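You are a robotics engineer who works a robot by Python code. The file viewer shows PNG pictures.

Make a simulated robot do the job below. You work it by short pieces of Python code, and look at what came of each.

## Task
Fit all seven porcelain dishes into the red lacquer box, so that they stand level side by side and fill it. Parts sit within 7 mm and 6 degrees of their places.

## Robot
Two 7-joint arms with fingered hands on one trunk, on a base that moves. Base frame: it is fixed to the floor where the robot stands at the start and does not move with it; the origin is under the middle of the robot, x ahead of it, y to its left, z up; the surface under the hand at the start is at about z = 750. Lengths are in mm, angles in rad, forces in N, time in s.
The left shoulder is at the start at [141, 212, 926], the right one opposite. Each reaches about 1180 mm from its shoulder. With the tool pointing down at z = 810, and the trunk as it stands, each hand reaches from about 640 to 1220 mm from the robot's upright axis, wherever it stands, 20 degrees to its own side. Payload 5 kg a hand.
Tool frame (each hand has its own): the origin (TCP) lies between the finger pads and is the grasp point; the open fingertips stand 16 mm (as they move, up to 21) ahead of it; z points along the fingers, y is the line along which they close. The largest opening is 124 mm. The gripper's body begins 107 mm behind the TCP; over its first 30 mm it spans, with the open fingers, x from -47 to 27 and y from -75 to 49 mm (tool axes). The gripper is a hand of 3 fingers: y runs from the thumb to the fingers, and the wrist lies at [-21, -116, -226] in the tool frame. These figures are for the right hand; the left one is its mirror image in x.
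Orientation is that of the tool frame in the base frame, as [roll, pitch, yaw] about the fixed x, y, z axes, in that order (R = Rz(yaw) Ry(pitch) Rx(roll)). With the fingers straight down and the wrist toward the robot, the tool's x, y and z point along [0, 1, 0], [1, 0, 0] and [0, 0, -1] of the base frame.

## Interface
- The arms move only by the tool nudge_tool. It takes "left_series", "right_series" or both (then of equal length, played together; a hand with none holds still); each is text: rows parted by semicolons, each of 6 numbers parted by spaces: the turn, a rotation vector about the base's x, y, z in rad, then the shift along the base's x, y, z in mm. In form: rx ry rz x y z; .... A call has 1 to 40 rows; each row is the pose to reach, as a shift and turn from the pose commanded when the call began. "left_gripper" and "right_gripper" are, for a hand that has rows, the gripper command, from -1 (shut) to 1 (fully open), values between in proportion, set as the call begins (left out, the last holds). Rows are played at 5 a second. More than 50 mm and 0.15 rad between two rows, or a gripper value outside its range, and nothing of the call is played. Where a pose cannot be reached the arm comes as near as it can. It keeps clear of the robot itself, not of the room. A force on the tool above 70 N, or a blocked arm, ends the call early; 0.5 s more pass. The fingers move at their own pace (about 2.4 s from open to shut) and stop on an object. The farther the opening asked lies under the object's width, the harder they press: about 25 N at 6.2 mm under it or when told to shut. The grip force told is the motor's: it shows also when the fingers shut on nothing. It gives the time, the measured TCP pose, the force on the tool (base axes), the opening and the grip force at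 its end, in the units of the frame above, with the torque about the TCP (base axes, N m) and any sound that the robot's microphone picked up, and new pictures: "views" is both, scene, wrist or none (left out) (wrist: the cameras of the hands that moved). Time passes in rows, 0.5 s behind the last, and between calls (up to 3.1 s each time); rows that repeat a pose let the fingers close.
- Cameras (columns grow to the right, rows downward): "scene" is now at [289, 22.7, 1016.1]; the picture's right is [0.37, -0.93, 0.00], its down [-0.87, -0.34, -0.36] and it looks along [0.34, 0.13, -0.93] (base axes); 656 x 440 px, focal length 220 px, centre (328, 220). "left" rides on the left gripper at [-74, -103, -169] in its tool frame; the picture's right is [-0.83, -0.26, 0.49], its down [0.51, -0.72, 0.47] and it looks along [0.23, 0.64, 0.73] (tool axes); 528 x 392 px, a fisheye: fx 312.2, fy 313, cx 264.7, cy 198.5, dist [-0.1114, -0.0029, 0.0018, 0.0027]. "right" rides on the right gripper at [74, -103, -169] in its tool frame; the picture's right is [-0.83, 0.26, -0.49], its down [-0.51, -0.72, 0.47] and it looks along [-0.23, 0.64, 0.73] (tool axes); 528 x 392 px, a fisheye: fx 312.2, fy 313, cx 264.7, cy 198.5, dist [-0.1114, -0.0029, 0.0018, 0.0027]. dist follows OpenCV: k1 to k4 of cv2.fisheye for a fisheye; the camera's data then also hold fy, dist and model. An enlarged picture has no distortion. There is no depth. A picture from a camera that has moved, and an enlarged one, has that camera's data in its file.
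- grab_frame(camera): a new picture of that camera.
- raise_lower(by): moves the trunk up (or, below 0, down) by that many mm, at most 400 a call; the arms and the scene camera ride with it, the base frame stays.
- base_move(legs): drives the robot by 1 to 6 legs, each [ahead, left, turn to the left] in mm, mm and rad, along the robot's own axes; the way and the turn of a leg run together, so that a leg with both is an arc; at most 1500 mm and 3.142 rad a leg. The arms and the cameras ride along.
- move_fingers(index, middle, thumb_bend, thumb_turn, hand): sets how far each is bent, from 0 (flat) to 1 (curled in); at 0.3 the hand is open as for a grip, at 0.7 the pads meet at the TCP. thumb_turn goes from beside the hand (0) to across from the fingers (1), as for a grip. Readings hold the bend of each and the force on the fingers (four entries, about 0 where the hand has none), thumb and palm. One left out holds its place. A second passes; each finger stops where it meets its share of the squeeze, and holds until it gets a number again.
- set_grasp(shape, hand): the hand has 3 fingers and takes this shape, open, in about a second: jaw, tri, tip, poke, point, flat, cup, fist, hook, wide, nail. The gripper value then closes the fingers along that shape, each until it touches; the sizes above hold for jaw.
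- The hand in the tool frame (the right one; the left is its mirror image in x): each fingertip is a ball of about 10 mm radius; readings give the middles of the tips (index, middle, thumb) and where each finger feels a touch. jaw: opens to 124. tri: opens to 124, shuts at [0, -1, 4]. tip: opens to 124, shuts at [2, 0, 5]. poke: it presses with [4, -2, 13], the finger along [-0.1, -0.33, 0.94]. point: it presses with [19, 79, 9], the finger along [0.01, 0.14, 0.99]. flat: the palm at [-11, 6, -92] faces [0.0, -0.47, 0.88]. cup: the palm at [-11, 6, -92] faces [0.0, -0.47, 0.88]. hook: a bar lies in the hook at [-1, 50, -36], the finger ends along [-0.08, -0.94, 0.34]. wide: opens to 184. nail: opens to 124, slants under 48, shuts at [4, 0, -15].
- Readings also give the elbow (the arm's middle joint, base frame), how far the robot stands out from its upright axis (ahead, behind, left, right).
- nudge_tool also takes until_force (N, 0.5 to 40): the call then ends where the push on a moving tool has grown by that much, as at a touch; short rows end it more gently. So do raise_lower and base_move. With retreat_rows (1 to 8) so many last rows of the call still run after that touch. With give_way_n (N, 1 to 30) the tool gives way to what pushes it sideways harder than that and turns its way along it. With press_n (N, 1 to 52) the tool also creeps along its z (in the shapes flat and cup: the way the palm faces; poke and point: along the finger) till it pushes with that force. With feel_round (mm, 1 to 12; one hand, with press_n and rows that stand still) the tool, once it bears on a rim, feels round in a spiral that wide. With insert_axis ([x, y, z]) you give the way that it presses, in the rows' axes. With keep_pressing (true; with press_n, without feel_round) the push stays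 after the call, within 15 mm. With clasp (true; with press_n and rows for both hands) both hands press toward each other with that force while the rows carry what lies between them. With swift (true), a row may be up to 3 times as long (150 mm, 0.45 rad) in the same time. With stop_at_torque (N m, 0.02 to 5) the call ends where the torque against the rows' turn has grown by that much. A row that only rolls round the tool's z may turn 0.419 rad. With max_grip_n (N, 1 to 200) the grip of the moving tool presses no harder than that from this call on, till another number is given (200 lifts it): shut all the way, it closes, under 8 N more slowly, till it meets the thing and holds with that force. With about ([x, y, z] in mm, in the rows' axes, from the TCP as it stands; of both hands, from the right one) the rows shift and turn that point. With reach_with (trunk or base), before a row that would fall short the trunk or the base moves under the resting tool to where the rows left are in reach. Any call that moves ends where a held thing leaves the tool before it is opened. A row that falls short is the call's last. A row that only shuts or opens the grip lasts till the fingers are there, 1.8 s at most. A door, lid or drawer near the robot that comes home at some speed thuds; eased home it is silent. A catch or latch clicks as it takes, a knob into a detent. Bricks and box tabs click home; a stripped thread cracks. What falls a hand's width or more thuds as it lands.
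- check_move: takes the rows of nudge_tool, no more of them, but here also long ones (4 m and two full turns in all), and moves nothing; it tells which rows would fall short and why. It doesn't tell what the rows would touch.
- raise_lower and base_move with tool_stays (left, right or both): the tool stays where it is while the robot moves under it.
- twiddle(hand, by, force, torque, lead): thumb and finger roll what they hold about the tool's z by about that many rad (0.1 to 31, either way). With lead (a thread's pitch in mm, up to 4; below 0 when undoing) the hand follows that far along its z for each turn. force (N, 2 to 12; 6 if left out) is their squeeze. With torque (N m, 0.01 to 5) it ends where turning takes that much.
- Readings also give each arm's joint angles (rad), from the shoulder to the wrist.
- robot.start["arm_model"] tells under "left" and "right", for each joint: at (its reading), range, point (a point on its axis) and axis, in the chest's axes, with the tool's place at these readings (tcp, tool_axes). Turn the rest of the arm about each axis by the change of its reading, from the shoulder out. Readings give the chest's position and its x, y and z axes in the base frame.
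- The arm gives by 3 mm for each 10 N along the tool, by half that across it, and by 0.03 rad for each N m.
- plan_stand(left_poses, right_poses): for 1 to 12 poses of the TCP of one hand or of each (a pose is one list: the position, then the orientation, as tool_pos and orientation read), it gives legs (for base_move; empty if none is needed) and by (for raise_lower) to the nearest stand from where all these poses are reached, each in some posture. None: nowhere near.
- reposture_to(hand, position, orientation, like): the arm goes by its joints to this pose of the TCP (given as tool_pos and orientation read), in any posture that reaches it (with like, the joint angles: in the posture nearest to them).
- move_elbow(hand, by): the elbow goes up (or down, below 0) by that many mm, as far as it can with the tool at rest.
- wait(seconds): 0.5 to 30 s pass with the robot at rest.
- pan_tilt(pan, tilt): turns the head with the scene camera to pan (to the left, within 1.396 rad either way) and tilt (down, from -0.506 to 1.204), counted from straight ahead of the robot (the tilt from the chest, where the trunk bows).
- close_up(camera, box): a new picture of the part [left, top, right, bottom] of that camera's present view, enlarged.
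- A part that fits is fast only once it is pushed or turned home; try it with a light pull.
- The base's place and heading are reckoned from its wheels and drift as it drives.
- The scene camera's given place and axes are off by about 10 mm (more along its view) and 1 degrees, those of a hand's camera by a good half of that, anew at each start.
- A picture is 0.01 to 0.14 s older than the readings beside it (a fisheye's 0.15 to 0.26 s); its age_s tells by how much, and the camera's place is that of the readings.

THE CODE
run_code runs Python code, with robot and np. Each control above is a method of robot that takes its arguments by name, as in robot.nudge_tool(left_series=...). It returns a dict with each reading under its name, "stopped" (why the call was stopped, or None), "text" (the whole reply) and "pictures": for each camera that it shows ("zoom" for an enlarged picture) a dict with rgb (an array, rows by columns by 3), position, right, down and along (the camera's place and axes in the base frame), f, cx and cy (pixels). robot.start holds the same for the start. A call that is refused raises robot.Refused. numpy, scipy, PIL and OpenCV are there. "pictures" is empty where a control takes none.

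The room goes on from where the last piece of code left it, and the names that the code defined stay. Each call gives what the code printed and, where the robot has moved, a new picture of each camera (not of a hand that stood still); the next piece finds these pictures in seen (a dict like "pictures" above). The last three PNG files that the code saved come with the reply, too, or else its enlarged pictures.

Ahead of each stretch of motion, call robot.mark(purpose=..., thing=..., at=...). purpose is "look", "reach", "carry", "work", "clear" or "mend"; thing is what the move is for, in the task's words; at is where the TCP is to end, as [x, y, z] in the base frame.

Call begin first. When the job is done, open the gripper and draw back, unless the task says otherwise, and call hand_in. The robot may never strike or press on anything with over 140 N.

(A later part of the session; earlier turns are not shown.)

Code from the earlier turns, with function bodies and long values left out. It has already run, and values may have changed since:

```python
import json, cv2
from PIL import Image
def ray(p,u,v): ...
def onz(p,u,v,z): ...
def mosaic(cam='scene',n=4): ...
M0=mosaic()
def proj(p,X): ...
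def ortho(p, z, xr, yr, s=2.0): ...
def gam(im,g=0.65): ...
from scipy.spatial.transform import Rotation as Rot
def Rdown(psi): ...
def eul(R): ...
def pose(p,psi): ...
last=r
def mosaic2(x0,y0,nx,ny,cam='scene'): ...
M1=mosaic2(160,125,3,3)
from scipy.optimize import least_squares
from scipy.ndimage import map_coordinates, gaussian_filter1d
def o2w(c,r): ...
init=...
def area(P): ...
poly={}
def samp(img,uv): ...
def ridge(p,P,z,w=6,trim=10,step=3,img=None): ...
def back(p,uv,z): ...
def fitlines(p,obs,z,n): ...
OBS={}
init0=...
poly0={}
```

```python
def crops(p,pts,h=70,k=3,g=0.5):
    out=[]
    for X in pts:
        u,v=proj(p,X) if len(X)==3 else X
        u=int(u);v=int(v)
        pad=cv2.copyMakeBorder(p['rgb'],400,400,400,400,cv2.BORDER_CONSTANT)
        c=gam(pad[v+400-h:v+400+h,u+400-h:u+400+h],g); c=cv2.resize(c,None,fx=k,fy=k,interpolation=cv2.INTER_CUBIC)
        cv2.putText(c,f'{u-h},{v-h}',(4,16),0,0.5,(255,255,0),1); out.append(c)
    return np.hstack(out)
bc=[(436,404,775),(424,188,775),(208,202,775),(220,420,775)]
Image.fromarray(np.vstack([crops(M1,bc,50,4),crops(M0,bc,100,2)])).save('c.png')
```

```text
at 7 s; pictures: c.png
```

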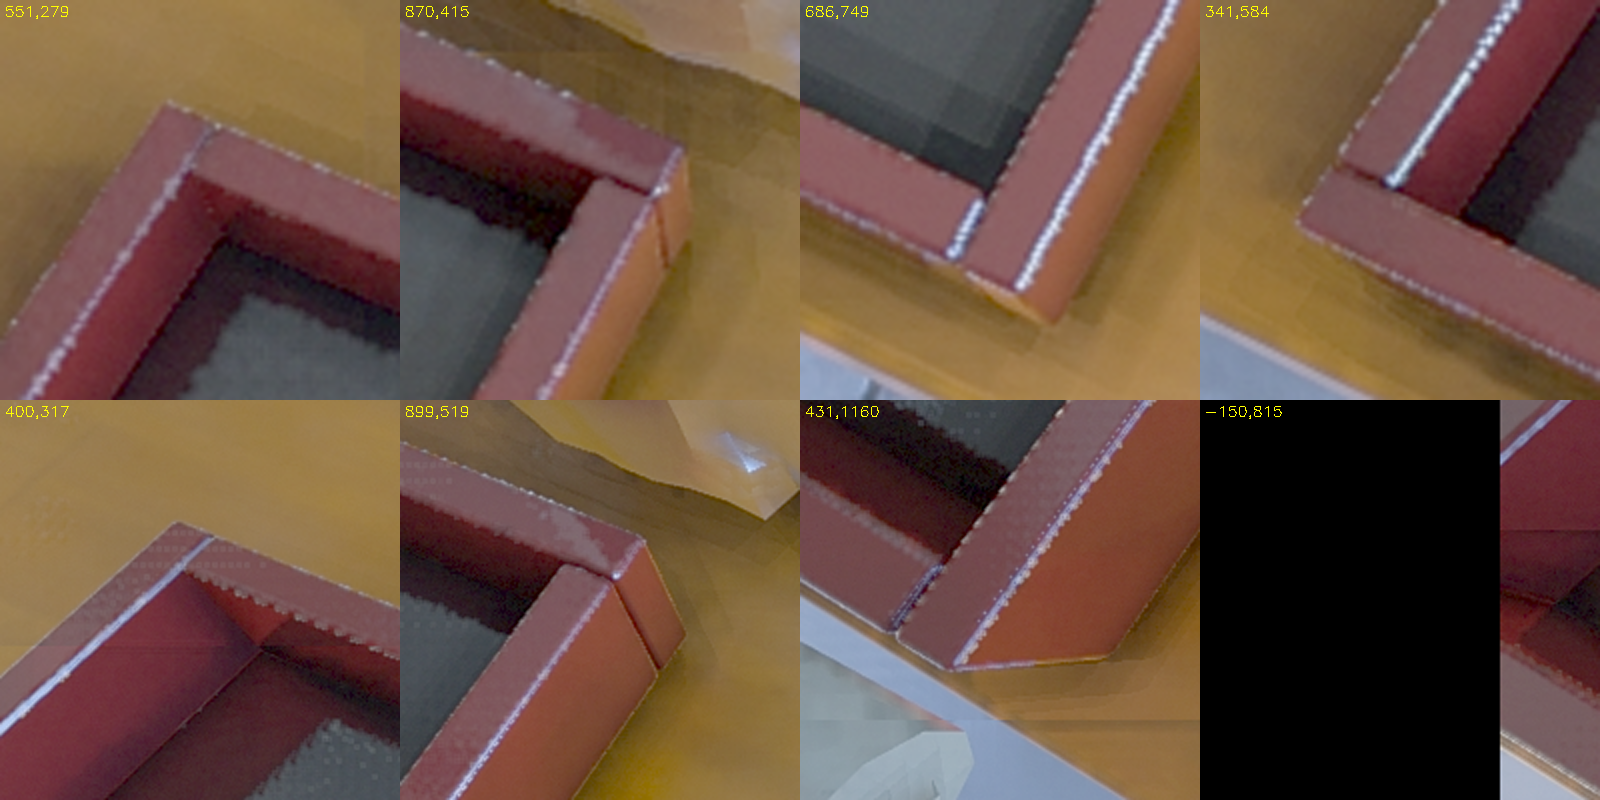

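```python
s2=np.sqrt(2)
# nominal shapes in units of L (box side), CCW, first vertex = right angle / acute corner; origin = centroid
def tri(h): 
    P=np.array([[0,h/2],[-h/2,0],[h/2,0]]); return P-P.mean(0)   # apex up (+y), hypotenuse along x
NOM={'A':tri(1),'B':tri(1),'M':tri(1/s2),'S1':tri(.5),'S2':tri(.5),'Q':np.array([[-1,-1],[1,-1],[1,1],[-1,1]])/(4*s2)}
Pp=np.array([[0,0],[.25,-.25],[.75,-.25],[.5,0]]); NOM['P']=Pp-Pp.mean(0)
def inset(P,d):
    E=np.roll(P,-1,0)-P; E/=np.linalg.norm(E,axis=1)[:,None]; N=np.c_[-E[:,1],E[:,0]]; N0=np.roll(N,1,0)
    return P+d*(N+N0)/(1+np.sum(N*N0,1))[:,None]
def R2(a): return np.array([[np.cos(a),-np.sin(a)],[np.sin(a),np.cos(a)]])
def shape(k,q,L,d): return inset(NOM[k]*L,d)@R2(q[2]).T+q[:2]
def rigid(Pa,Pb):
    a=Pa-Pa.mean(0); b=Pb-Pb.mean(0); th=np.arctan2(np.sum(a[:,0]*b[:,1]-a[:,1]*b[:,0]),np.sum(a*b))
    return np.r_[Pb.mean(0)-R2(th)@Pa.mean(0),th]
Q0={k:rigid(inset(NOM[k]*218,2.4),poly[k]) for k in poly}
for k in poly: print(k,Q0[k].round(2),np.abs(shape(k,Q0[k],218,2.4)-poly[k]).max().round(2))
def corr(p,w,t=(0,0,0)):
    # w,t : mount error in the camera's own axes (right,down,along)
    B=np.stack([p['right'],p['down'],p['along']],1); U,_,Vt=np.linalg.svd(B); B=U@Vt
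    B2=B@Rot.from_rotvec(w).as_matrix(); q=dict(p)
    q['right'],q['down'],q['along']=B2.T; q['position']=p['position']+B@np.asarray(t,float); return q
BOXOBS={'M1':[(0,'ot',592.75,304.5),(0,'it',598.5,322),(0,'if',608,337.75),(1,'ot',941.25,451.75),(1,'it',918.25,459),(1,'ob',943,472),(2,'ot',741.5,822),(2,'it',732.25,797.25),(2,'ob',749.75,830.25),(3,'ot',364.75,641),(3,'it',389.75,630.75)],
'M0':[(0,'ot',489,377),(0,'it',491.5,401.5),(0,'if',529.5,441),(1,'ot',1020.5,588),(1,'it',980.5,600.5),(1,'ob',1042,637.5),(2,'ot',507.5,1295.5),(2,'it',502.5,1242.5),(2,'ob',587,1288)]}
SG=np.array([[1,1],[1,-1],[-1,-1],[-1,1]])
def boxpt(b,c,kind):
    x,y,th,W,t,zt,zf,zb=b
    h=W/2+(t if kind[0]=='o' else 0); z={'t':zt,'f':zf,'b':zb}[kind[1]]
    return np.r_[R2(th)@(SG[c]*h)+[x,y],z]
KS=list(poly)
VIEWS={'M0':M0,'M1':M1}
def edge_res(p,o,P,z):
    X=back(p,o[:,1:3],z)[:,:2]; e=o[:,0].astype(int); E=np.roll(P,-1,0)-P; E/=np.linalg.norm(E,axis=1)[:,None]
    D=X-P[e]; return D[:,0]*E[e,1]-D[:,1]*E[e,0]
def res1(x):
    w=x[:3]; L,d=x[3:5]; b=x[5:13]; r=[]
    C={n:corr(VIEWS[n],w) for n in VIEWS}
    for (n,k),o in OBS.items():
        i=KS.index(k); q=x[13+4*i:17+4*i]
        r.append(edge_res(C[n],o,shape(k,q[:3],L,d),q[3])*0.5)
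    for n in BOXOBS:
        for c,kind,u,v in BOXOBS[n]:
            X=boxpt(b,c,kind); r.append((proj(C[n],X)-[u,v])*np.linalg.norm(X-C[n]['position'])/C[n]['f']*2)
    r.append([(x[13+4*KS.index('S2')+3]-x[13+4*KS.index('S1')+3])])
    return np.concatenate(r)
x0=np.r_[0,0,0,218,2.4,322,302,-0.05,216,10,778,755,750,np.concatenate([np.r_[Q0[k],780] for k in KS])]
sol=least_squares(res1,x0,loss='soft_l1',f_scale=0.3); x=sol.x
print('rms',np.sqrt(np.mean(sol.fun**2)),'w',np.degrees(x[:3]).round(2),'L,d',x[3:5].round(2),'box',x[5:13].round(3))
for i,k in enumerate(KS): print(k,x[13+4*i:17+4*i].round(2))
print(sol.fun[-41:].round(1))
```

```text
P [504.35 -22.41  -1.1 ] 0.61
Q [ 503.5  -204.28    2.74] 0.5
M [ 3.8579e+02  1.7660e+01 -3.2000e-01] 0.33
A [ 394.51 -162.83   -2.85] 0.37
B [263.97 -65.39   0.73] 0.31
S1 [266.11  55.66   2.91] 0.11
S2 [ 2.5033e+02 -2.1213e+02  1.2000e-01] 0.44
rms 0.18043008757327636 w [ 0.37 -0.89 -0.8 ] L,d [220.18   2.41] box [ 3.21083e+02  3.18105e+02 -4.40000e-02  2.19871e+02  9.67800e+00
  7.77014e+02  7.59091e+02  7.50525e+02]
P [510.44  -8.13  -1.09 773.71]
Q [ 511.7  -191.21    2.75  773.92]
M [ 3.9022e+02  3.0100e+01 -3.0000e-01  7.7306e+02]
A [ 401.39 -151.62   -2.83  773.76]
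B [ 2.6839e+02 -5.5890e+01  7.4000e-01  7.7390e+02]
S1 [268.59  66.26   2.93 773.12]
S2 [ 2.5714e+02 -2.0387e+02  1.3000e-01  7.7316e+02]
[ 0.2 -0.1 -0.6  0.5 -2.   0.2 -0.1 -0.1  0.9 -0.1  0.5 -0.8 -1.3  0.
  1.2  0.4 -0.   0.9  0.5 -2.9 -0.1 -0.   0.4  0.1 -2.  -0.  -0.   0.
 -0.1  0.6 -0.1 -0.3  1.   0.2 -2.4 -0.3  0.5 -2.5 -0.1  0.3  0. ]
at 7 s; pictures: none, as the robot has not moved
```

```python
Image.fromarray(np.vstack([crops(M0,[(503,-195,775),(503,-15,775)],200,2,0.5),crops(M0,[(268,62,775),(385,25,775)],200,2,0.5)])).save('c.png')
```

```text
at 7 s; pictures: c.png
```

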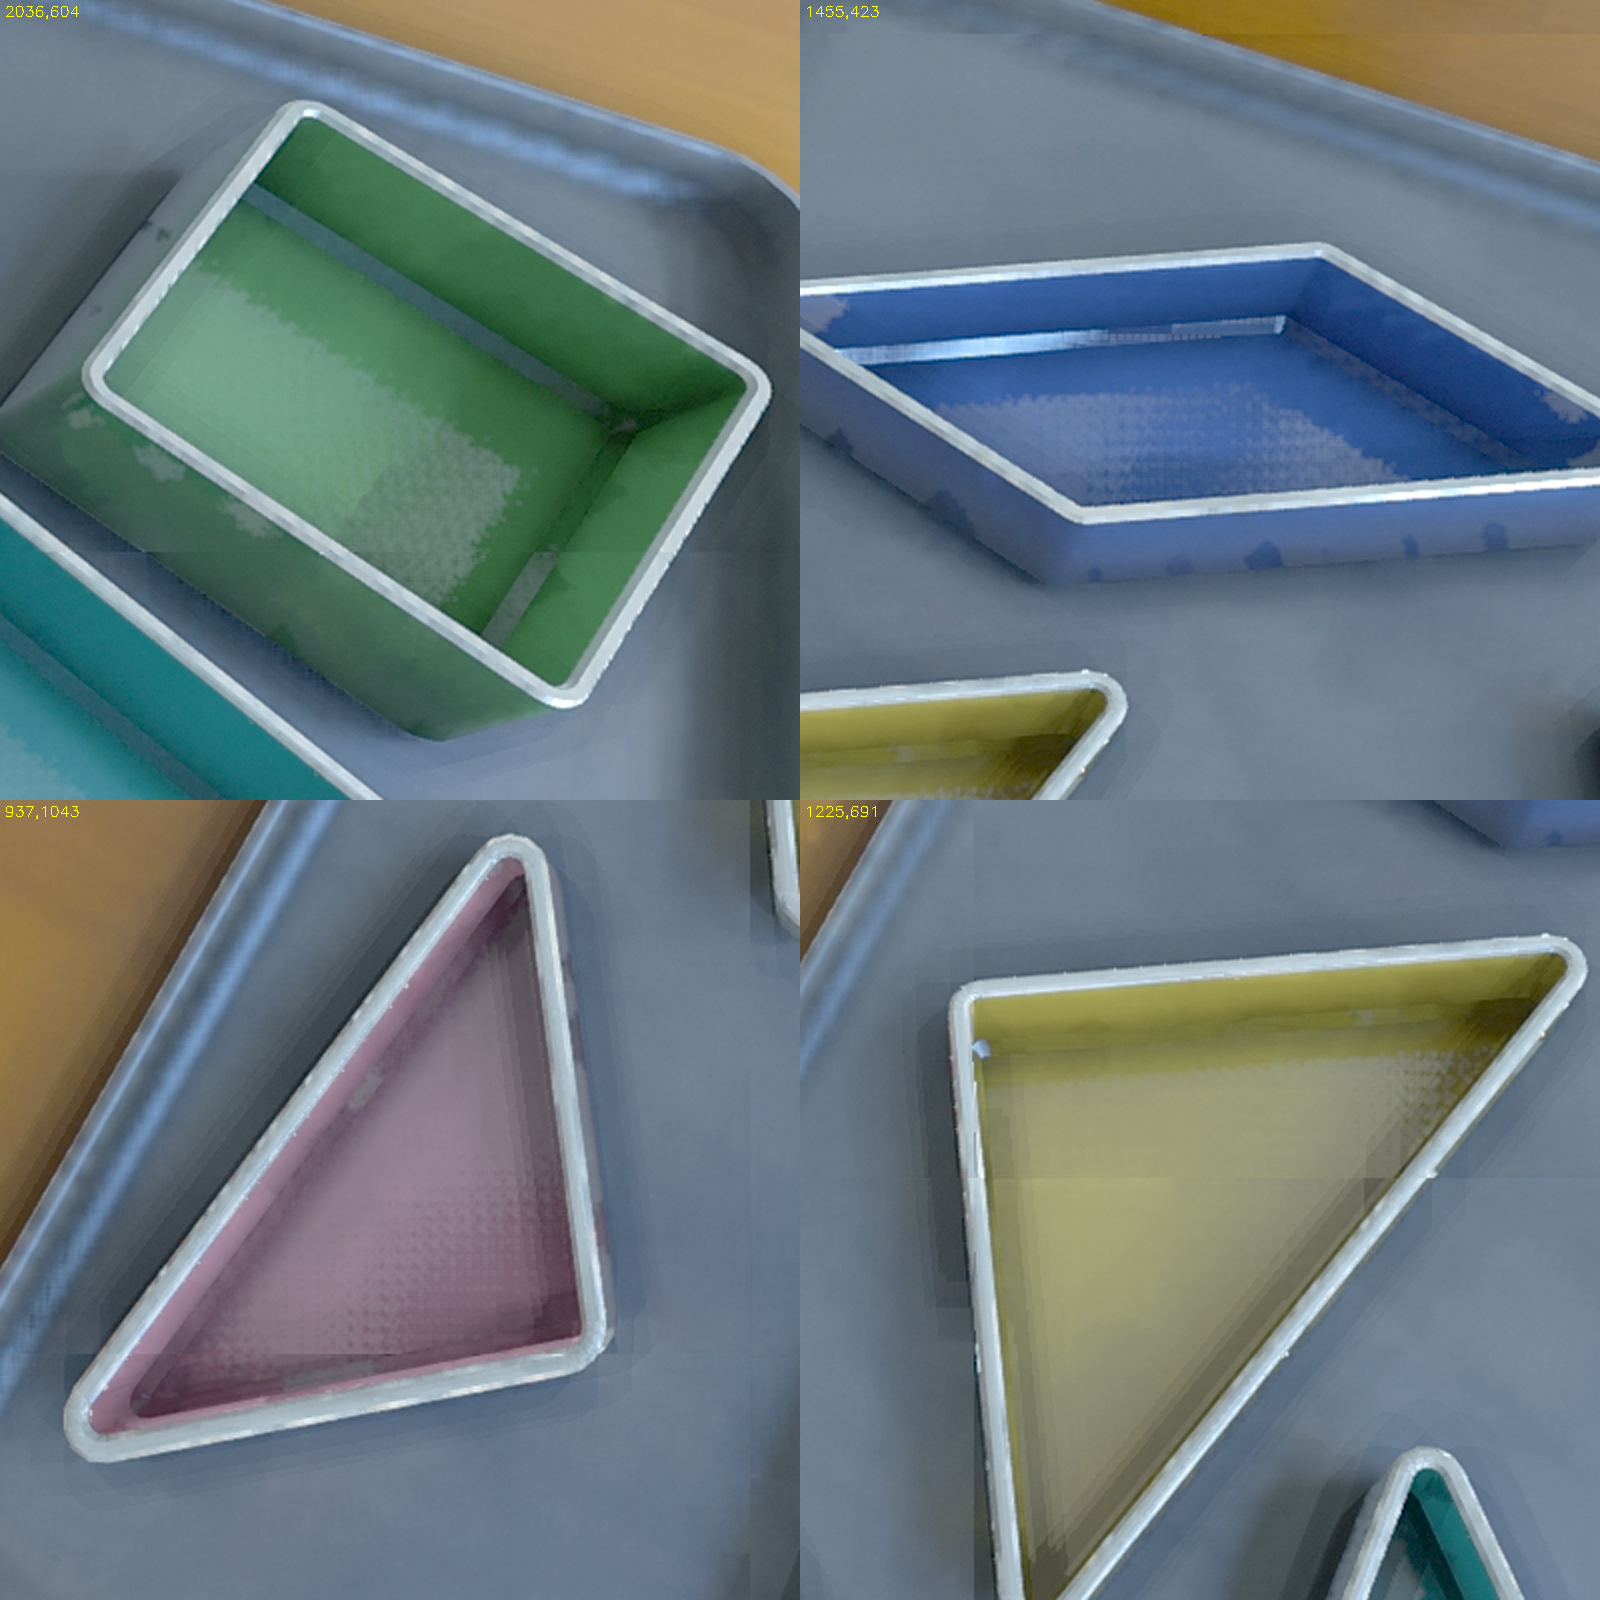

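```python
X1=x.copy(); C={n:corr(VIEWS[n],X1[:3]) for n in VIEWS}
Qs={k:X1[13+4*i:16+4*i].copy() for i,k in enumerate(KS)}
rows=[]
for n in('M0','M1'):
    p=C[n]
    for k in KS:
        if (n,k) not in OBS: continue
        P=fitlines(p,OBS[(n,k)],773.5,len(NOM[k]))
        for e in range(len(P)):
            a,b=P[e],P[(e+1)%len(P)]; L=np.linalg.norm(b-a); t=(b-a)/L; nn=np.array([t[1],-t[0]])
            dist=(p['position'][:2]-a)@nn; tn=dist/(p['position'][2]-773.5)
            o=np.arange(-30,30,0.1); ss=np.linspace(0.35*L,0.65*L,30)
            X=a+ss[:,None,None]*t+o[None,:,None]*nn; X=np.concatenate([X,np.full(X.shape[:2]+(1,),773.5)],-1)
            uv=proj(p,X); pr=np.stack([samp(p['rgb'][...,c].astype(float),uv) for c in range(3)],-1).mean(0)
            if np.isnan(pr).any(): continue
            rows.append((tn,f'{n} {k}{e} {tn:.2f}',pr))
rows.sort(key=lambda r:r[0])
im=np.zeros((len(rows)*24,1400,3),np.uint8)
for i,(tn,lab,pr) in enumerate(rows):
    im[i*24:i*24+23,200:]=np.repeat(gam(pr,0.5),2,0)[None]; cv2.putText(im,lab,(2,i*24+17),0,0.55,(255,255,255),1)
    for mm in range(-30,30,5): im[i*24:i*24+4,200+(mm+30)*20]=(255,0,0)
Image.fromarray(im).save('c.png')
```

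```text
at 7 s; pictures: c.png
```

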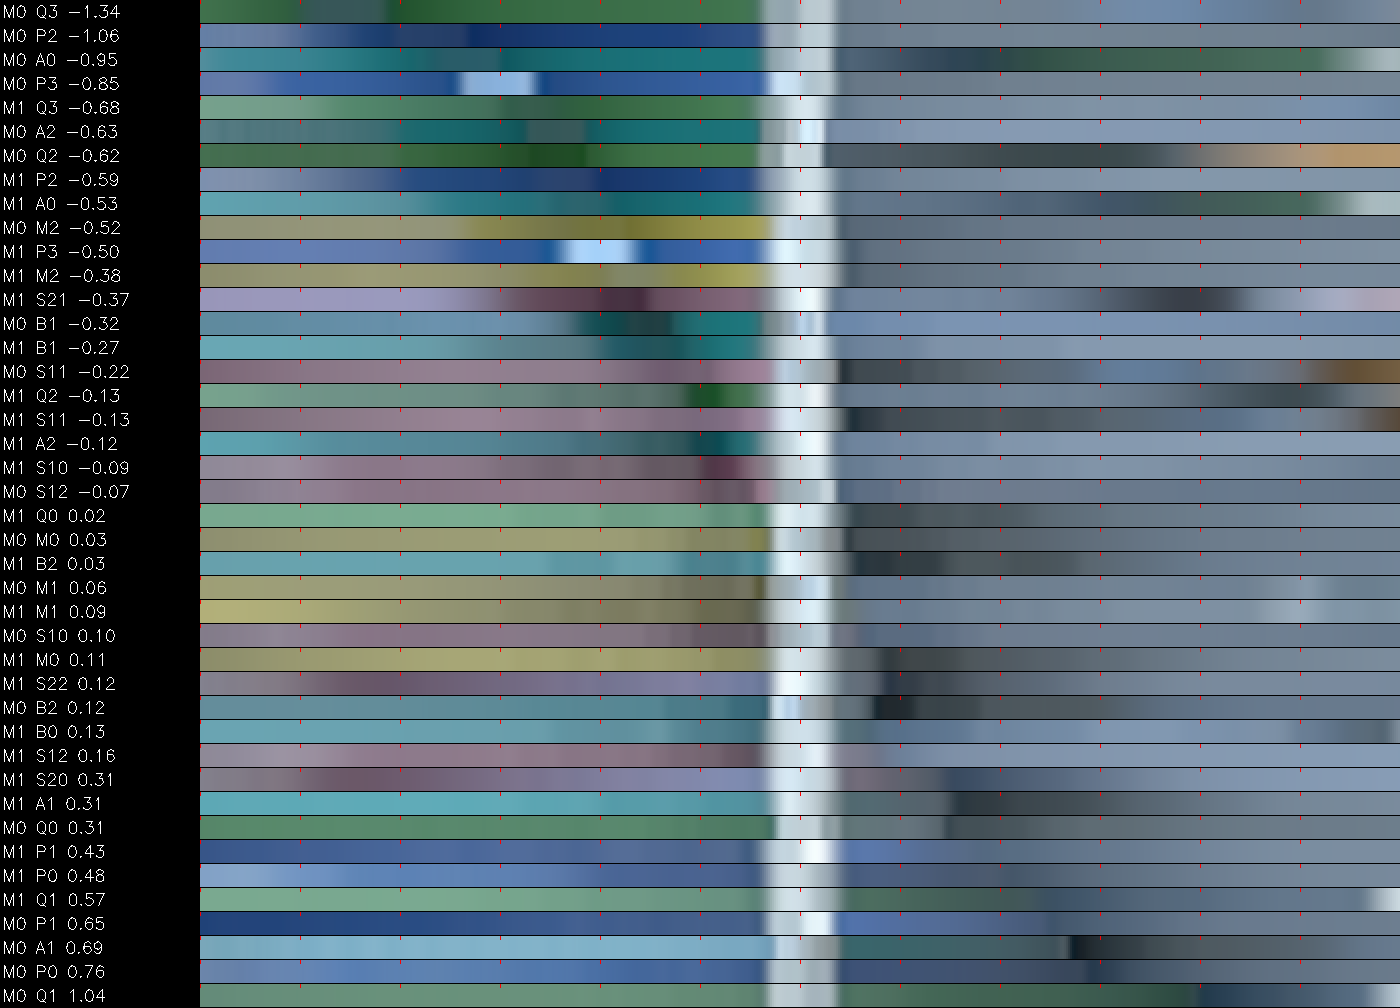

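```python
def Rof(r,h): return Rot.from_euler('xyz',r[h+'_orientation']).as_matrix()
CMD={'left':(np.array(last['left_tool_pos']),Rdown(0)),'right':(np.array(last['right_tool_pos']),Rdown(0))}
def rows_of(hand,poses):
    p0,R0=CMD[hand]
    return '; '.join(' '.join(f'{a:.4f}' for a in Rot.from_matrix(R@R0.T).as_rotvec())+' '+' '.join(f'{a:.2f}' for a in (np.asarray(p)-p0)) for p,R in poses)
for name,pt in dict(P=(510,-8),Q=(511,-191),M=(390,30),A=(401,-151),B=(268,-56),S1=(268,66),S2=(257,-204),box=(321,318)).items():
    for sg in(1,-1):
        poses=[(np.r_[pt,850],Rdown(0)),(np.r_[pt,770],Rdown(0))]+[(np.r_[pt,770],Rdown(sg*np.radians(15*i))) for i in range(1,12)]
        r=robot.check_move(left_series=rows_of('left',poses))
        print(name,sg,r['text'][:420].replace('\n',' | '))
```

```text
P 1 left hand would fall short: row 9, 10, 11, 12, 13 (row 9: joint 2, 6 at its end (1 is at the shoulder); short by 2.0 mm and 0.157 rad; another posture of the arm reaches the last pose; with reach_with the robot looks for a place from which the rows are in reach) | left fingertips at the last pose, as now bent (base frame): [[445.0, 19.0, 767.0], [438.0, -5.0, 766.0], [581.0, -27.0, 769.0]]
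P -1 every row is in reach | left fingertips at the last pose, as now bent (base frame): [[441.0, -18.0, 767.0], [446.0, -42.0, 766.0], [581.0, 11.0, 769.0]]
Q 1 left hand would fall short: row 8, 9, 10, 11, 12, 13 (row 8: joint 6, 7 at its end (1 is at the shoulder); short by 1.0 mm and 0.105 rad; another posture of the arm reaches the last pose; with reach_with the robot looks for a place from which the rows are in reach) | left fingertips at the last pose, as now bent (base frame): [[446.0, -164.0, 767.0], [439.0, -188.0, 766.0], [582.0, -210.0, 769.0]]
Q -1 every row is in reach | left fingertips at the last pose, as now bent (base frame): [[442.0, -201.0, 767.0], [447.0, -225.0, 766.0], [582.0, -172.0, 769.0]]
M 1 left hand would fall short: row 7, 8, 9, 10, 11, 12, 13 (row 7: the arm would meet the robot's body; short by 0.0 mm and 0.157 rad; another posture of the arm reaches the last pose; with reach_with the robot looks for a place from which the rows are in reach) | left fingertips at the last pose, as now bent (base frame): [[325.0, 57.0, 767.0], [318.0, 33.0, 766.0], [461.0, 11.0, 769.0]]
M -1 every row is in reach | left fingertips at the last pose, as now bent (base frame): [[321.0, 20.0, 767.0], [326.0, -4.0, 766.0], [461.0, 49.0, 769.0]]
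A 1 left hand would fall short: row 7, 8, 9, 10, 11, 12, 13 (row 7: joint 6, 7 at its end (1 is at the shoulder); short by 1.0 mm and 0.209 rad; another posture of the arm reaches the last pose; with reach_with the robot looks for a place from which the rows are in reach) | left fingertips at the last pose, as now bent (base frame): [[336.0, -124.0, 767.0], [329.0, -148.0, 766.0], [472.0, -170.0, 769.0]]
A -1 every row is in reach | left fingertips at the last pose, as now bent (base frame): [[332.0, -161.0, 767.0], [337.0, -185.0, 766.0], [472.0, -132.0, 769.0]]
B 1 left hand would fall short: row 1, 2, 3, 4, 5, 6, 7, 8, 9, 10, 11, 12, 13 (row 1: joint 4 at its end (1 is at the shoulder); short by 404.0 mm and 0.0 rad; another posture of the arm reaches the last pose; with reach_with the robot looks for a place from which the rows are in reach) | left fingertips at the last pose, as now bent (base frame): [[203.0, -29.0, 767.0], [196.0, -53.0, 766.0], [339.0, -75.0, 769.0]]
B -1 left hand would fall short: row 1, 2, 3, 4, 5, 6, 7 (row 1: joint 4 at its end (1 is at the shoulder); short by 404.0 mm and 0.0 rad; another posture of the arm reaches the last pose; with reach_with the robot looks for a place from which the rows are in reach) | left fingertips at the last pose, as now bent (base frame): [[199.0, -66.0, 767.0], [204.0, -90.0, 766.0], [339.0, -37.0, 769.0]]
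S1 1 left hand would fall short: row 1, 2, 3, 4, 5, 6, 7, 8, 9, 10, 11, 12, 13 (row 1: joint 4 at its end (1 is at the shoulder); short by 325.0 mm and 0.0 rad; another posture of the arm reaches the last pose; with reach_with the robot looks for a place from which the rows are in reach) | left fingertips at the last pose, as now bent (base frame): [[203.0, 93.0, 767.0], [196.0, 69.0, 766.0], [339.0, 47.0, 769.0]]
S1 -1 left hand would fall short: row 1, 2, 3, 4, 5, 6, 7 (row 1: joint 4 at its end (1 is at the shoulder); short by 325.0 mm and 0.0 rad; another posture of the arm reaches the last pose; with reach_with the robot looks for a place from which the rows are in reach) | left fingertips at the last pose, as now bent (base frame): [[199.0, 56.0, 767.0], [204.0, 32.0, 766.0], [339.0, 85.0, 769.0]]
S2 1 left hand would fall short: row 1, 2, 3, 4, 5, 6, 7, 8, 9, 10, 11, 12, 13 (row 1: joint 4 at its end (1 is at the shoulder); short by 513.0 mm and 0.0 rad; another posture of the arm reaches the last pose; with reach_with the robot looks for a place from which the rows are in reach) | left fingertips at the last pose, as now bent (base frame): [[192.0, -177.0, 767.0], [185.0, -201.0, 766.0], [328.0, -223.0, 769.0]]
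S2 -1 left hand would fall short: row 1, 2, 3, 4 (row 1: joint 4 at its end (1 is at the shoulder); short by 513.0 mm and 0.0 rad; another posture of the arm reaches the last pose; with reach_with the robot looks for a place from which the rows are in reach) | left fingertips at the last pose, as now bent (base frame): [[188.0, -214.0, 767.0], [193.0, -238.0, 766.0], [328.0, -185.0, 769.0]]
box 1 left hand would fall short: row 1, 9, 10, 11, 12, 13 (row 1: joint 4 at its end (1 is at the shoulder); short by 93.0 mm and 0.0 rad; another posture of the arm reaches the last pose; with reach_with the robot looks for a place from which the rows are in reach) | left fingertips at the last pose, as now bent (base frame): [[256.0, 345.0, 767.0], [249.0, 321.0, 766.0], [392.0, 299.0, 769.0]]
box -1 left hand would fall short: row 1 (row 1: joint 4 at its end (1 is at the shoulder); short by 93.0 mm and 0.0 rad; another posture of the arm reaches the last pose; with reach_with the robot looks for a place from which the rows are in reach) | left fingertips at the last pose, as now bent (base frame): [[252.0, 308.0, 767.0], [257.0, 284.0, 766.0], [392.0, 337.0, 769.0]]
at 7 s; pictures: scene
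```

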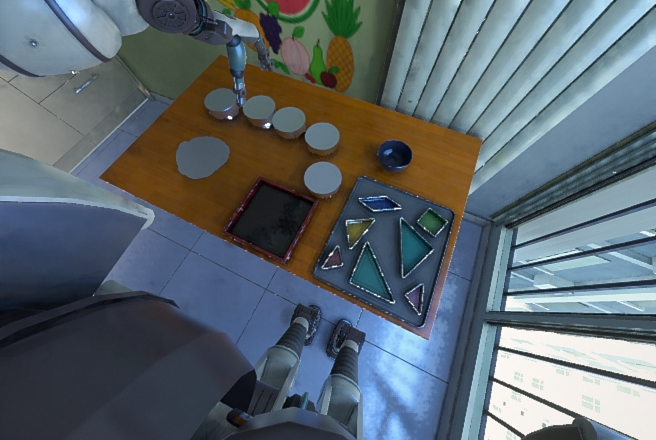

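```python
AM=robot.start['arm_model']
def fk(h,q):
    m=AM[h]; R=np.eye(3); t=np.zeros(3); pts=[];axs=[]
    for i in range(7):
        a=np.array(m['axis'][i]); a/=np.linalg.norm(a); p=np.array(m['point'][i])
        pts.append(R@p+t); axs.append(R@a)
        Ri=Rot.from_rotvec(a*(q[i]-m['at'][i])).as_matrix(); t=t+R@(p-Ri@p); R=R@Ri
    return R@np.array(m['tcp'])+t, R@np.array(m['tool_axes']).T, np.array(pts),np.array(axs)
def chest(r): return np.array(r['chest position']),np.array(r['chest axes']).T
cp,cR=chest(last)
p,R,pts,_=fk('left',last['left_joint angles']); print(cp+cR@p,(cR@R).round(3),(cp+pts@cR.T).round())
def ik(h,p,R,q0,cp,cR,it=40):
    lo,hi=np.array(AM[h]['range']).T; q=np.array(q0,float); pt=cR.T@(np.array(p)-cp); Rt=cR.T@R; mid=(lo+hi)/2
    for _ in range(it):
        pp,RR,pts,axs=fk(h,q); e=np.r_[(pt-pp)/300,Rot.from_matrix(Rt@RR.T).as_rotvec()]
        J=np.vstack([np.cross(axs,pp-pts).T/300,axs.T]); Ji=J.T@np.linalg.inv(J@J.T+1e-4*np.eye(6))
        g=-(((q-mid)/((hi-lo)/2))**7)*0.15
        dq=Ji@e+(np.eye(7)-Ji@J)@g; dq*=min(1,0.3/np.abs(dq).max()); q=np.clip(q+dq,lo,hi)
    pp,RR,pts,axs=fk(h,q)
    return q,np.linalg.norm(pt-pp)+300*np.linalg.norm(Rot.from_matrix(Rt@RR.T).as_rotvec()),np.minimum(q-lo,hi-q),cp+pts@cR.T
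PTS=dict(P=(510,-8),Q=(511,-191),M=(390,30),A=(401,-151),B=(268,-56),S1=(268,66),S2=(257,-204),bx1=(260,260),bx2=(380,380))
angs=np.arange(-210,91,15)
print('      ',' '.join(f'{a:4d}' for a in angs))
for bk in(0,150,250):
  print('back',bk)
  for name,pt in PTS.items():
    out={}
    for sg in(1,-1):
        q=ik('left',np.r_[pt[0]+bk,pt[1],860],Rdown(-np.pi/3),last['left_joint angles'],cp,cR,40)[0]
        for a in (angs[angs>=-60] if sg>0 else angs[angs<-60][::-1]):
            q,e,mg,P_=ik('left',np.r_[pt[0]+bk,pt[1],840],Rdown(np.radians(a)),q,cp,cR,12)
            out[a]=f'{mg.min()*57.3:3.0f}{"abcdefg"[mg.argmin()]}' if e<2 else '   -'
    print(f'{name:6s}',' '.join(out[a] for a in angs))
```

```text
[ 576.32137513  413.94290779 1064.48625344] [[ 0.     1.    -0.   ]
 [ 1.     0.    -0.001]
 [-0.001 -0.    -1.   ]] [[  35.  129. 1341.]
 [  35.  213. 1341.]
 [  43.  356. 1336.]
 [  98.  688. 1320.]
 [ 229.  626. 1308.]
 [ 461.  436. 1290.]
 [ 494.  435. 1246.]]
       -210 -195 -180 -165 -150 -135 -120 -105  -90  -75  -60  -45  -30  -15    0   15   30   45   60   75   90
back 0
P       19f  21f  24f  29f  36f  44f  41d  37d  32d  28d  25d  22d  20d  19d  20d  11f   1f    -    -   2b    -
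Q       17f  20f  24f  29b  33b  36b  40b  43b  42d  38d  35d  33d  32d  25f  15f   6f    -    -    -    -    -
M       22f  25f  29f  32d  30d  27d  23d  20d  16d  13d  10d   7d   6d   5d   6d   7f   1f   7f   9b   3b    -
A       22f  25f  30f  37f  41b  39d  34d  30d  26d  23d  20d  19d  18d  17f   8f   1f   4f   5b    -    -    -
B       26f  27d  25d  23d  20d  17d  13d  10d   7d   4d   2d   1d   1d   3d   5d   7d  11d  12b   6b   1b    -
S1      17d  17d  17d  16d  14d  11d   9d   6d   3d   0d    -    -    -    -    -    -   0d   3d   6d   7b   2b
S2      18b  23b  27b  30b  32d  28d  24d  20d  17d  15d  13d  13d  14d   9f   9f  15f   8b   2b    -    -    -
bx1      9d  11d  12d  12d  12d  12d  10d   9d   7d   4d   2d    -    -    -    -    -    -    -    -    -    -
bx2     14f  15f  18f  23f  30f  31d  30d  29d  26d  23d  20d  16d  13d  10d   7d   5d   4d   4d   5d   7d   3f
back 150
P       13f  14f  17f  21f  26f  33f  42f  51f  56d  50d  46d  42d  39d  38d  33f  22f  13f   4f    -    -    -
Q        6b   8b  12b  17b  21b  26b  31b  35b  38b  40b  40b  39b  37b  35b  28f  19f  11f   4f    -    -    -
M       18f  20f  22f  27f  33f  41f  44d  40d  36d  31d  27d  24d  22d  21d  21d  15f   5f    -    -    -    -
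A       16f  18f  22f  28f  35f  39b  42b  45b  45d  41d  37d  35d  33d  30f  19f   9f   1f    -    -    -    -
B       22f  25f  29f  35f  38d  34d  30d  26d  22d  19d  16d  14d  13d  13d  13f   3f   1f   8f   4b    -    -
S1      21f  23f  27f  32f  32d  29d  26d  23d  19d  15d  12d   9d   7d   7d   7d   8d   0f    -   8f   4b   0b
S2      19b  23b  27b  31b  34b  38b  39d  35d  31d  27d  25d  24d  24d  17f   7f   0f   2f   2b    -    -    -
bx1     17f  18f  21f  25f  30d  29d  27d  25d  22d  18d  15d  12d   8d   6d   4d   3d   4d   5d    -    -    -
bx2      9g  15f  15f  17f  21f  27f  36f  46f  44d  40d  36d  32d  28d  24d  21d  20d  19d  20d  17f   8f   2f
back 250
P         -   7f   9f  13f  19f  26f  34f  43b  47b  50b  52b  53b  52b  50b  41f  31f  22f  13f   6f   1f    -
Q         -    -    -    -    -    -  17b  24b  29b  32b  34b  34b  33b  31b  28b  24b  20b  15f  10f   6b    -
M       15f  16f  18f  21f  27f  34f  42f  52f  51d  46d  42d  38d  35d  34d  33d  23f  13f   4f    -    -   0f
A       10f  13f  16f  21f  28b  32b  36b  40b  43b  44b  45b  44b  42b  38f  28f  18f   9f   2f    -    -    -
B       19f  21f  24f  29f  36f  44f  44d  40d  35d  31d  27d  25d  23d  23d  20f   9f    -    -    -   0b    -
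S1      19f  20f  23f  27f  33f  41f  40d  36d  32d  28d  24d  21d  18d  17d  17d  16f   5f    -    -    -    -
S2      17f  20f  24b  28b  31b  35b  38b  41b  43d  39d  36d  34d  33d  25f  15f   5f    -    -    -    -    -
bx1     17f  17f  19f  22f  27f  34f  41d  38d  34d  30d  26d  22d  19d  16d  14d  14d  14d  12f   3f    -    -
bx2      0g  10g  14f  15f  17f  22f  29f  38f  48f  55d  50d  45d  40d  36d  33d  32d  31d  30f  19f  10f   4f
at 7 s; pictures: none, as the robot has not moved
```

```python
LAY={'L1':[(.5,.5),(1,1),(0,1)],'L2':[(.5,.5),(1,0),(1,1)],'Med':[(0,0),(.5,0),(0,.5)],'Sq':[(.5,.5),(.25,.75),(0,.5),(.25,.25)],
'Sa':[(.25,.75),(0,1),(0,.5)],'Sb':[(.5,.5),(.25,.25),(.75,.25)],'Par':[(.25,.25),(.5,0),(1,0),(.75,.25)]}
LAY={k:np.array(v,float)-.5 for k,v in LAY.items()}
CAND={'L1':['A','B'],'L2':['A','B'],'Med':['M'],'Sq':['Q'],'Sa':['S1','S2'],'Sb':['S1','S2'],'Par':['P']}
PINCH={'L1':{0:'L2',2:'Sq'},'L2':{0:'Sb',2:'L1'},'Med':{1:'Sq,Par'},'Par':{3:'Sb,L2'},'Sa':{0:'L1',2:'Sq'},'Sb':{0:'Sq',2:'L2'},'Sq':{0:'',1:'',2:'',3:''}}
wrap=lambda a:(a+np.pi)%(2*np.pi)-np.pi
def slotpoly(s,rot,box,L=220): return (LAY[s]*L)@R2(box[2]+rot*np.pi/2).T+box[:2]
def footn(P,e):
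    a,b=P[e],P[(e+1)%len(P)]; t=(b-a)/np.linalg.norm(b-a); return a+t*((P.mean(0)-a)@t),np.array([t[1],-t[0]])
BOX=X1[5:13].copy()
for rot in range(4):
    print('=== rot',rot)
    for s in LAY:
        T=slotpoly(s,rot,BOX)
        for k in CAND[s]:
            for sh in ({'Q':[0,1,2,3],'P':[0,2]}.get(k,[0])):
                G=np.roll(shape(k,Qs[k],220,0),-sh,0); d=rigid(G,T)[2]
                assert np.abs((G-G.mean(0))@R2(d).T-(T-T.mean(0))).max()<.1
                o=[]
                for e in PINCH[s]:
                    f,n=footn(G,e); ft,nt=footn(T,e)
                    for side,off in(('thumbIN',0),('thumbOUT',np.pi)):
                        pg=np.degrees(wrap(np.arctan2(n[1],n[0])+off+np.radians(120)))-120; pp=pg+np.degrees(d)
                        if -215<pg<-10 and -215<pp<-10: o.append(f'e{e}({PINCH[s][e]}) {side} {pg:.0f}>{pp:.0f}')
                if o and (k!='Q' or abs(d)<0.8): print(s,T.mean(0).round(),k,sh,f'd={np.degrees(d):.0f}',' | '.join(o))
```

```text
=== rot 0
L1 [324. 391.] A 0 d=-20 e0(L2) thumbIN -27>-47 | e2(Sq) thumbIN -117>-137
L1 [324. 391.] B 0 d=135 e0(L2) thumbIN -182>-47
L2 [394. 315.] A 0 d=-110 e0(Sb) thumbIN -27>-137
L2 [394. 315.] B 0 d=45 e0(Sb) thumbIN -182>-137 | e2(L1) thumbOUT -92>-47
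Sq [266. 321.] Q 0 d=-25 e0() thumbOUT -112>-137 | e1() thumbOUT -22>-47 | e2() thumbIN -112>-137 | e3() thumbIN -22>-47
Sa [232. 377.] S1 0 d=100 e2(Sq) thumbIN -147>-47
Sa [232. 377.] S2 0 d=-100 e0(L1) thumbOUT -37>-137
Sb [319. 281.] S2 0 d=-10 e0(Sq) thumbOUT -37>-47 | e2(L2) thumbOUT -127>-137
Par [345. 234.] P 0 d=60 e3(Sb,L2) thumbOUT -152>-92
=== rot 1
L1 [248. 321.] A 0 d=70 e0(L2) thumbOUT -207>-137 | e2(Sq) thumbIN -117>-47
L2 [324. 391.] A 0 d=-20 e0(Sb) thumbIN -27>-47 | e2(L1) thumbIN -117>-137
L2 [324. 391.] B 0 d=135 e0(Sb) thumbIN -182>-47
Sq [319. 263.] Q 1 d=-25 e0() thumbOUT -22>-47 | e1() thumbIN -112>-137 | e2() thumbIN -22>-47 | e3() thumbOUT -112>-137
Sa [262. 229.] S2 0 d=-10 e0(L1) thumbOUT -37>-47 | e2(Sq) thumbOUT -127>-137
Sb [358. 317.] S1 0 d=-80 e0(Sq) thumbIN -57>-137
Sb [358. 317.] S2 0 d=80 e2(L2) thumbOUT -127>-47
Par [405. 342.] P 2 d=-30 e3(Sb,L2) thumbIN -152>-182
=== rot 2
L1 [318. 245.] A 0 d=160 e0(L2) thumbOUT -207>-47
L1 [318. 245.] B 0 d=-45 e2(Sq) thumbOUT -92>-137
L2 [248. 321.] A 0 d=70 e0(Sb) thumbOUT -207>-137 | e2(L1) thumbIN -117>-47
Med [398. 388.] M 0 d=-30 e1(Sq,Par) thumbIN -107>-137
Sq [376. 316.] Q 2 d=-25 e0() thumbIN -112>-137 | e1() thumbIN -22>-47 | e2() thumbOUT -112>-137 | e3() thumbOUT -22>-47
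Sa [410. 259.] S1 0 d=-80 e0(L1) thumbIN -57>-137
Sa [410. 259.] S2 0 d=80 e2(Sq) thumbOUT -127>-47
Sb [323. 355.] S1 0 d=10 e0(Sq) thumbIN -57>-47 | e2(L2) thumbIN -147>-137
Par [297. 402.] P 2 d=60 e3(Sb,L2) thumbIN -152>-92
=== rot 3
L1 [394. 315.] A 0 d=-110 e0(L2) thumbIN -27>-137
L1 [394. 315.] B 0 d=45 e0(L2) thumbIN -182>-137 | e2(Sq) thumbOUT -92>-47
L2 [318. 245.] A 0 d=160 e0(Sb) thumbOUT -207>-47
L2 [318. 245.] B 0 d=-45 e2(L1) thumbOUT -92>-137
Med [251. 395.] M 0 d=60 e1(Sq,Par) thumbIN -107>-47
Sq [323. 373.] Q 3 d=-25 e0() thumbIN -22>-47 | e1() thumbOUT -112>-137 | e2() thumbOUT -22>-47 | e3() thumbIN -112>-137
Sa [380. 407.] S1 0 d=10 e0(L1) thumbIN -57>-47 | e2(Sq) thumbIN -147>-137
Sb [284. 320.] S1 0 d=100 e2(L2) thumbIN -147>-47
Sb [284. 320.] S2 0 d=-100 e0(Sq) thumbOUT -37>-137
Par [237. 294.] P 0 d=-30 e3(Sb,L2) thumbOUT -152>-182
at 7 s; pictures: none, as the robot has not moved
```

```python
def job(s,k,sh,e,out,rot=2):
    T=slotpoly(s,rot,BOX); G=np.roll(shape(k,Qs[k],220,0),-sh,0); d=rigid(G,T)[2]
    f,n=footn(G,e); ft,nt=footn(T,e)
    pg=wrap(np.arctan2(n[1],n[0])+out*np.pi+np.radians(120))-np.radians(120)
    return f-n*2.4,pg,ft-nt*2.4,pg+d
opts=[('Med','M',0,1,0),('Par','P',2,3,0),('L2','A',0,0,1),('L2','A',0,2,0),('L1','B',0,2,1),('Sa','S1',0,0,0),('Sa','S2',0,2,1),('Sb','S1',0,0,0),('Sb','S1',0,2,0),('Sq','Q',2,0,0),('Sq','Q',2,2,1)]
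for o in opts:
    f,pg,ft,pp=job(*o); s=f'{str(o):26s} {f.round()} {np.degrees(pg):.0f} -> {ft.round()} {np.degrees(pp):.0f} :'
    for pt,ps in((f,pg),(ft,pp)):
        for z in(772,815):
            q=ik('left',np.r_[pt,860],Rdown(-np.pi/2),last['left_joint angles'],cp,cR,40)[0]
            for a in np.linspace(-np.pi/2,ps,5): q,e,mg,P_=ik('left',np.r_[pt,z],Rdown(a),q,cp,cR,15)
            s+=f' {mg.min()*57.3:3.0f}{"abcdefg"[mg.argmin()]}' if e<2 else '    -'
        s+=f' elbow {P_[3].round()}'
    print(s)
```

```text
('Med', 'M', 0, 1, 0)      [383.   8.] -107 -> [380. 372.] -137 :  26d  22d elbow [ 300.  529. 1096.]  37d  33d elbow [ 149.  664. 1226.]
('Par', 'P', 2, 3, 0)      [488. -20.] -152 -> [296. 377.] -92 :  37f  35f elbow [ 413.  409. 1119.]  25d  21d elbow [  51.  692. 1328.]
('L2', 'A', 0, 0, 1)       [ 445. -174.] -207 -> [284. 355.] -137 :  21f  20f elbow [ 482.  174. 1169.]  25d  21d elbow [ 104.  681. 1261.]
('L2', 'A', 0, 2, 0)       [ 379. -196.] -117 -> [281. 285.] -47 :  40d  36d elbow [ 404.  338. 1061.]  10d   5d elbow [  53.  691. 1314.]
('L1', 'B', 0, 2, 1)       [270.  -6.] -92 -> [354. 278.] -137 :  12d   8d elbow [ 231.  546. 1057.]  29d  25d elbow [ 175.  648. 1195.]
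('Sa', 'S1', 0, 0, 0)      [281.  46.] -57 -> [393. 243.] -137 :   7d   2d elbow [ 132.  586. 1055.]  33d  29d elbow [ 215.  625. 1173.]
('Sa', 'S2', 0, 2, 1)      [ 271. -185.] -127 -> [394. 277.] -47 :  31d  27d elbow [ 393.  336. 1045.]  18d  14d elbow [  92.  681. 1255.]
('Sb', 'S1', 0, 0, 0)      [281.  46.] -57 -> [339. 337.] -47 :   7d   2d elbow [ 132.  586. 1055.]  17d  13d elbow [  51.  692. 1325.]
('Sb', 'S1', 0, 2, 0)      [249.  54.] -147 -> [305. 339.] -137 :  18d  14d elbow [ 300.  533. 1101.]  26d  22d elbow [ 121.  675. 1243.]
('Sq', 'Q', 2, 0, 0)       [ 498. -225.] -112 -> [349. 291.] -137 :  36b  37b elbow [ 426.  295. 1075.]  29d  25d elbow [ 166.  653. 1203.]
('Sq', 'Q', 2, 2, 1)       [ 526. -157.] -112 -> [403. 340.] -137 :  43b  44b elbow [ 416.  347. 1082.]  38d  34d elbow [ 175.  651. 1205.]
at 7 s; pictures: none, as the robot has not moved
```

```python
from scipy.spatial.transform import Slerp
LOG=[]
def cur(): return np.array(last['left_tool_pos']),Rof(last,'left')
def psi_of(R): return wrap(np.arctan2(R[1,1],R[0,1])+np.radians(120))-np.radians(120)
def gv(w): return -1+2*w/124
def path(wps,vmax=40,wmax=0.125,blend=25,nmin=2):
    # wps: list of (p,R); rounded corners, eased speed; the turn is spread over the way by the given R at each waypoint
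    p0,R0=cur(); Ps=[p0]+[np.array(w[0],float) for w in wps]; Rs=[R0]+[w[1] for w in wps]
    rv=[Rot.from_matrix(R@R0.T).as_rotvec() for R in Rs]
    Z=np.array([np.r_[np.array(v)/wmax,(p-p0)/vmax] for v,p in zip(rv,Ps)])
    pts=[Z[0]]
    for i in range(1,len(Z)-1):
        a,b=Z[i-1]-Z[i],Z[i+1]-Z[i]; la,lb=np.linalg.norm(a),np.linalg.norm(b)
        ra=min(blend/vmax,0.45*la); rb=min(blend/vmax,0.45*lb)
        for t in np.linspace(0,1,9): pts.append(Z[i]+(1-t)**2*a/la*ra+t**2*b/lb*rb)
    pts.append(Z[-1]); pts=np.array(pts); D=np.diff(pts,axis=0)
    s=np.r_[0,np.cumsum(np.maximum(np.linalg.norm(D[:,:3],axis=1),np.linalg.norm(D[:,3:],axis=1))+1e-9)]
    n=nmin
    while True:
        w=np.minimum(1,np.minimum((np.arange(n)+0.7)/2.5,(n-np.arange(n)-0.4)/3.0))
        if w.sum()>=s[-1] or n>=40: break
        n+=1
    u=np.cumsum(w)/w.sum()*s[-1]
    rows=np.stack([np.interp(u,s,pts[:,j]) for j in range(6)],1); rows[:,:3]*=wmax; rows[:,3:]*=vmax
    return rows
def fmt(rows): return '; '.join(' '.join(f'{a:.4f}' for a in r[:3])+' '+' '.join(f'{a:.2f}' for a in r[3:]) for r in rows)
def show(r):
    R=Rof(r,'left'); print('t',r['t'],'stopped',r['stopped'],'pos',r['left_tool_pos'],'psi %.2f'%np.degrees(psi_of(R)),'z-axis',R[:,2].round(4),'F',r['left_force'],'M',r['left_moment'],'\n  w',r['left_gripper_width'],'gf',r['left_gripper_force'],'tips',r['left_fingertips'],'ff',r['left_finger forces'],'chest',r['chest position'],'\n  q',r['left_joint angles'])
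    std=('t','left_','right_','trunk','robot x','stands','chest','head')
    for l in r['text'].split('\n'):
        if not l.startswith(std) or 'touch' in l or 'mean' in l: print('  >>',l)
def play(rows,hold=0,check=True,**kw):
    global last
    rows=np.array(list(rows)+[rows[-1]]*hold,float)
    if check:
        t=robot.check_move(left_series=fmt(rows))['text']
        if not t.startswith('every row'): raise RuntimeError(t)
    last=robot.nudge_tool(left_series=fmt(rows),**kw); LOG.append(last); show(last); return last
f,pg,ft,pp=job('Med','M',0,1,0)
gM=f+18*Rdown(pg)[:2,0]
hov=np.r_[gM,825]; p0,_=cur(); mid=p0+(hov-p0)*0.55
robot.mark(purpose='reach',thing='medium triangle dish',at=np.r_[gM,773].round().tolist())
rows=path([(mid,Rdown(pg*0.6))]); print(len(rows),mid)
r=play(rows,left_gripper=gv(20))
```

```text
12 [478.95210673 187.32019743 932.415     ]
t 9.6 stopped None pos [481.1, 188.0, 931.4] psi -64.16 z-axis [ 0.0038  0.0014 -1.    ] F [0.1, 0.9, -0.3] M [-0.01, 0.03, -0.01] 
  w 20.5 gf 0.1 tips [[-8.2, 19.0, 3.5], [14.8, 19.9, 3.6], [-0.1, -20.5, 3.8]] ff [0.0, 0.1, 0.0, 0.0, 0.0, 0.0] chest [13.8, -0.2, 1348.7] 
  q [1.138, 1.232, -1.26, 2.25, 1.269, -0.798, -0.155]
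  >> left joints allow a turn about the tool's z of: [3.316, -2.443]
at 10 s; pictures: scene, left
```

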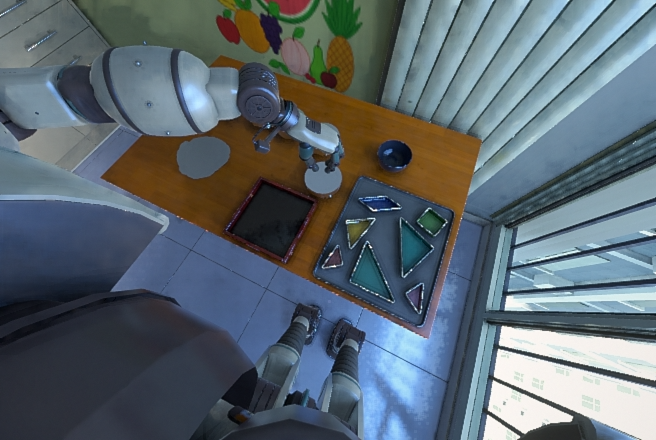

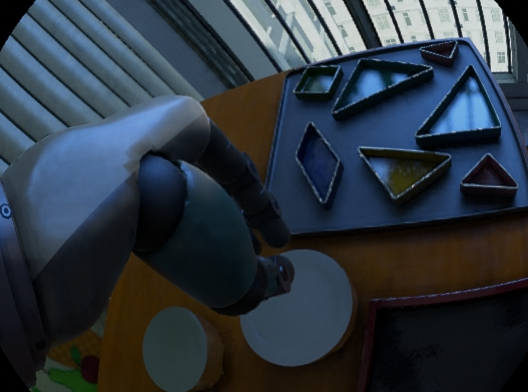

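```python
def zoom(cam,box): return robot.close_up(camera=cam,box=[float(b) for b in box])['pictures']['zoom']
def info(z): return {k:(np.round(v,4).tolist() if k!='rgb' else v.shape) for k,v in z.items() if k!='model'}
W2=[zoom('left',[330,20,528,218]),zoom('left',[270,50,430,210]),zoom('left',[360,240,528,392]),zoom('left',[220,180,340,320])]
W2full=seen['left']; r2=last
for z in W2: print(info(z))
print(info(W2full)); print(info(seen['scene']))
S2h=zoom('scene',[270,112,380,186])
M2=mosaic2(200,160,3,3)
Image.fromarray(np.vstack([np.hstack([gam(cv2.resize(z['rgb'],(528,528)),0.55) for z in W2[:2]]),np.hstack([gam(cv2.resize(z['rgb'],(528,528)),0.55) for z in W2[2:]])])).save('c.png')
Image.fromarray(cv2.resize(gam(S2h['rgb']),None,fx=2,fy=2,interpolation=cv2.INTER_CUBIC)).save('d.png')
```

```text
{'position': [369.5, 248.8, 1101.8], 'right': [-0.8591, -0.1253, -0.4962], 'down': [0.1435, 0.8716, -0.4687], 'along': [0.4913, -0.4739, -0.7308], 'f': 235.2, 'cx': 23.4, 'cy': 504.2, 'age_s': 0.187, 'rgb': (528, 528, 3)}
{'position': [369.5, 248.8, 1101.8], 'right': [-0.8591, -0.1253, -0.4962], 'down': [0.1435, 0.8716, -0.4687], 'along': [0.4913, -0.4739, -0.7308], 'f': 764.2, 'cx': -13.3, 'cy': 490.0, 'age_s': 0.187, 'rgb': (528, 528, 3)}
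{'position': [369.5, 248.8, 1101.8], 'right': [-0.8591, -0.1253, -0.4962], 'down': [0.1435, 0.8716, -0.4687], 'along': [0.4913, -0.4739, -0.7308], 'f': 263.4, 'cx': -37.0, 'cy': -37.0, 'age_s': 0.187, 'rgb': (528, 528, 3)}
{'position': [369.5, 248.8, 1101.8], 'right': [-0.8591, -0.1253, -0.4962], 'down': [0.1435, 0.8716, -0.4687], 'along': [0.4913, -0.4739, -0.7308], 'f': 1075.7, 'cx': 203.6, 'cy': 65.4, 'age_s': 0.187, 'rgb': (528, 528, 3)}
{'position': [369.5, 248.8, 1101.8], 'right': [-0.8591, -0.1253, -0.4962], 'down': [0.1435, 0.8716, -0.4687], 'along': [0.4913, -0.4739, -0.7308], 'f': 312.2, 'cx': 264.7, 'cy': 198.5, 'fy': 313.0, 'dist': [-0.1114, -0.0029, 0.0018, 0.0027], 'age_s': 0.187, 'rgb': (392, 528, 3)}
{'position': [131.3, 22.7, 1467.9], 'right': [0.3694, -0.9293, 0.0], 'down': [-0.8661, -0.3443, -0.3623], 'along': [0.3367, 0.1339, -0.9321], 'f': 219.8, 'cx': 328.0, 'cy': 220.0, 'age_s': 0.096, 'rgb': (440, 656, 3)}
at 10 s; pictures: c.png, d.png
```

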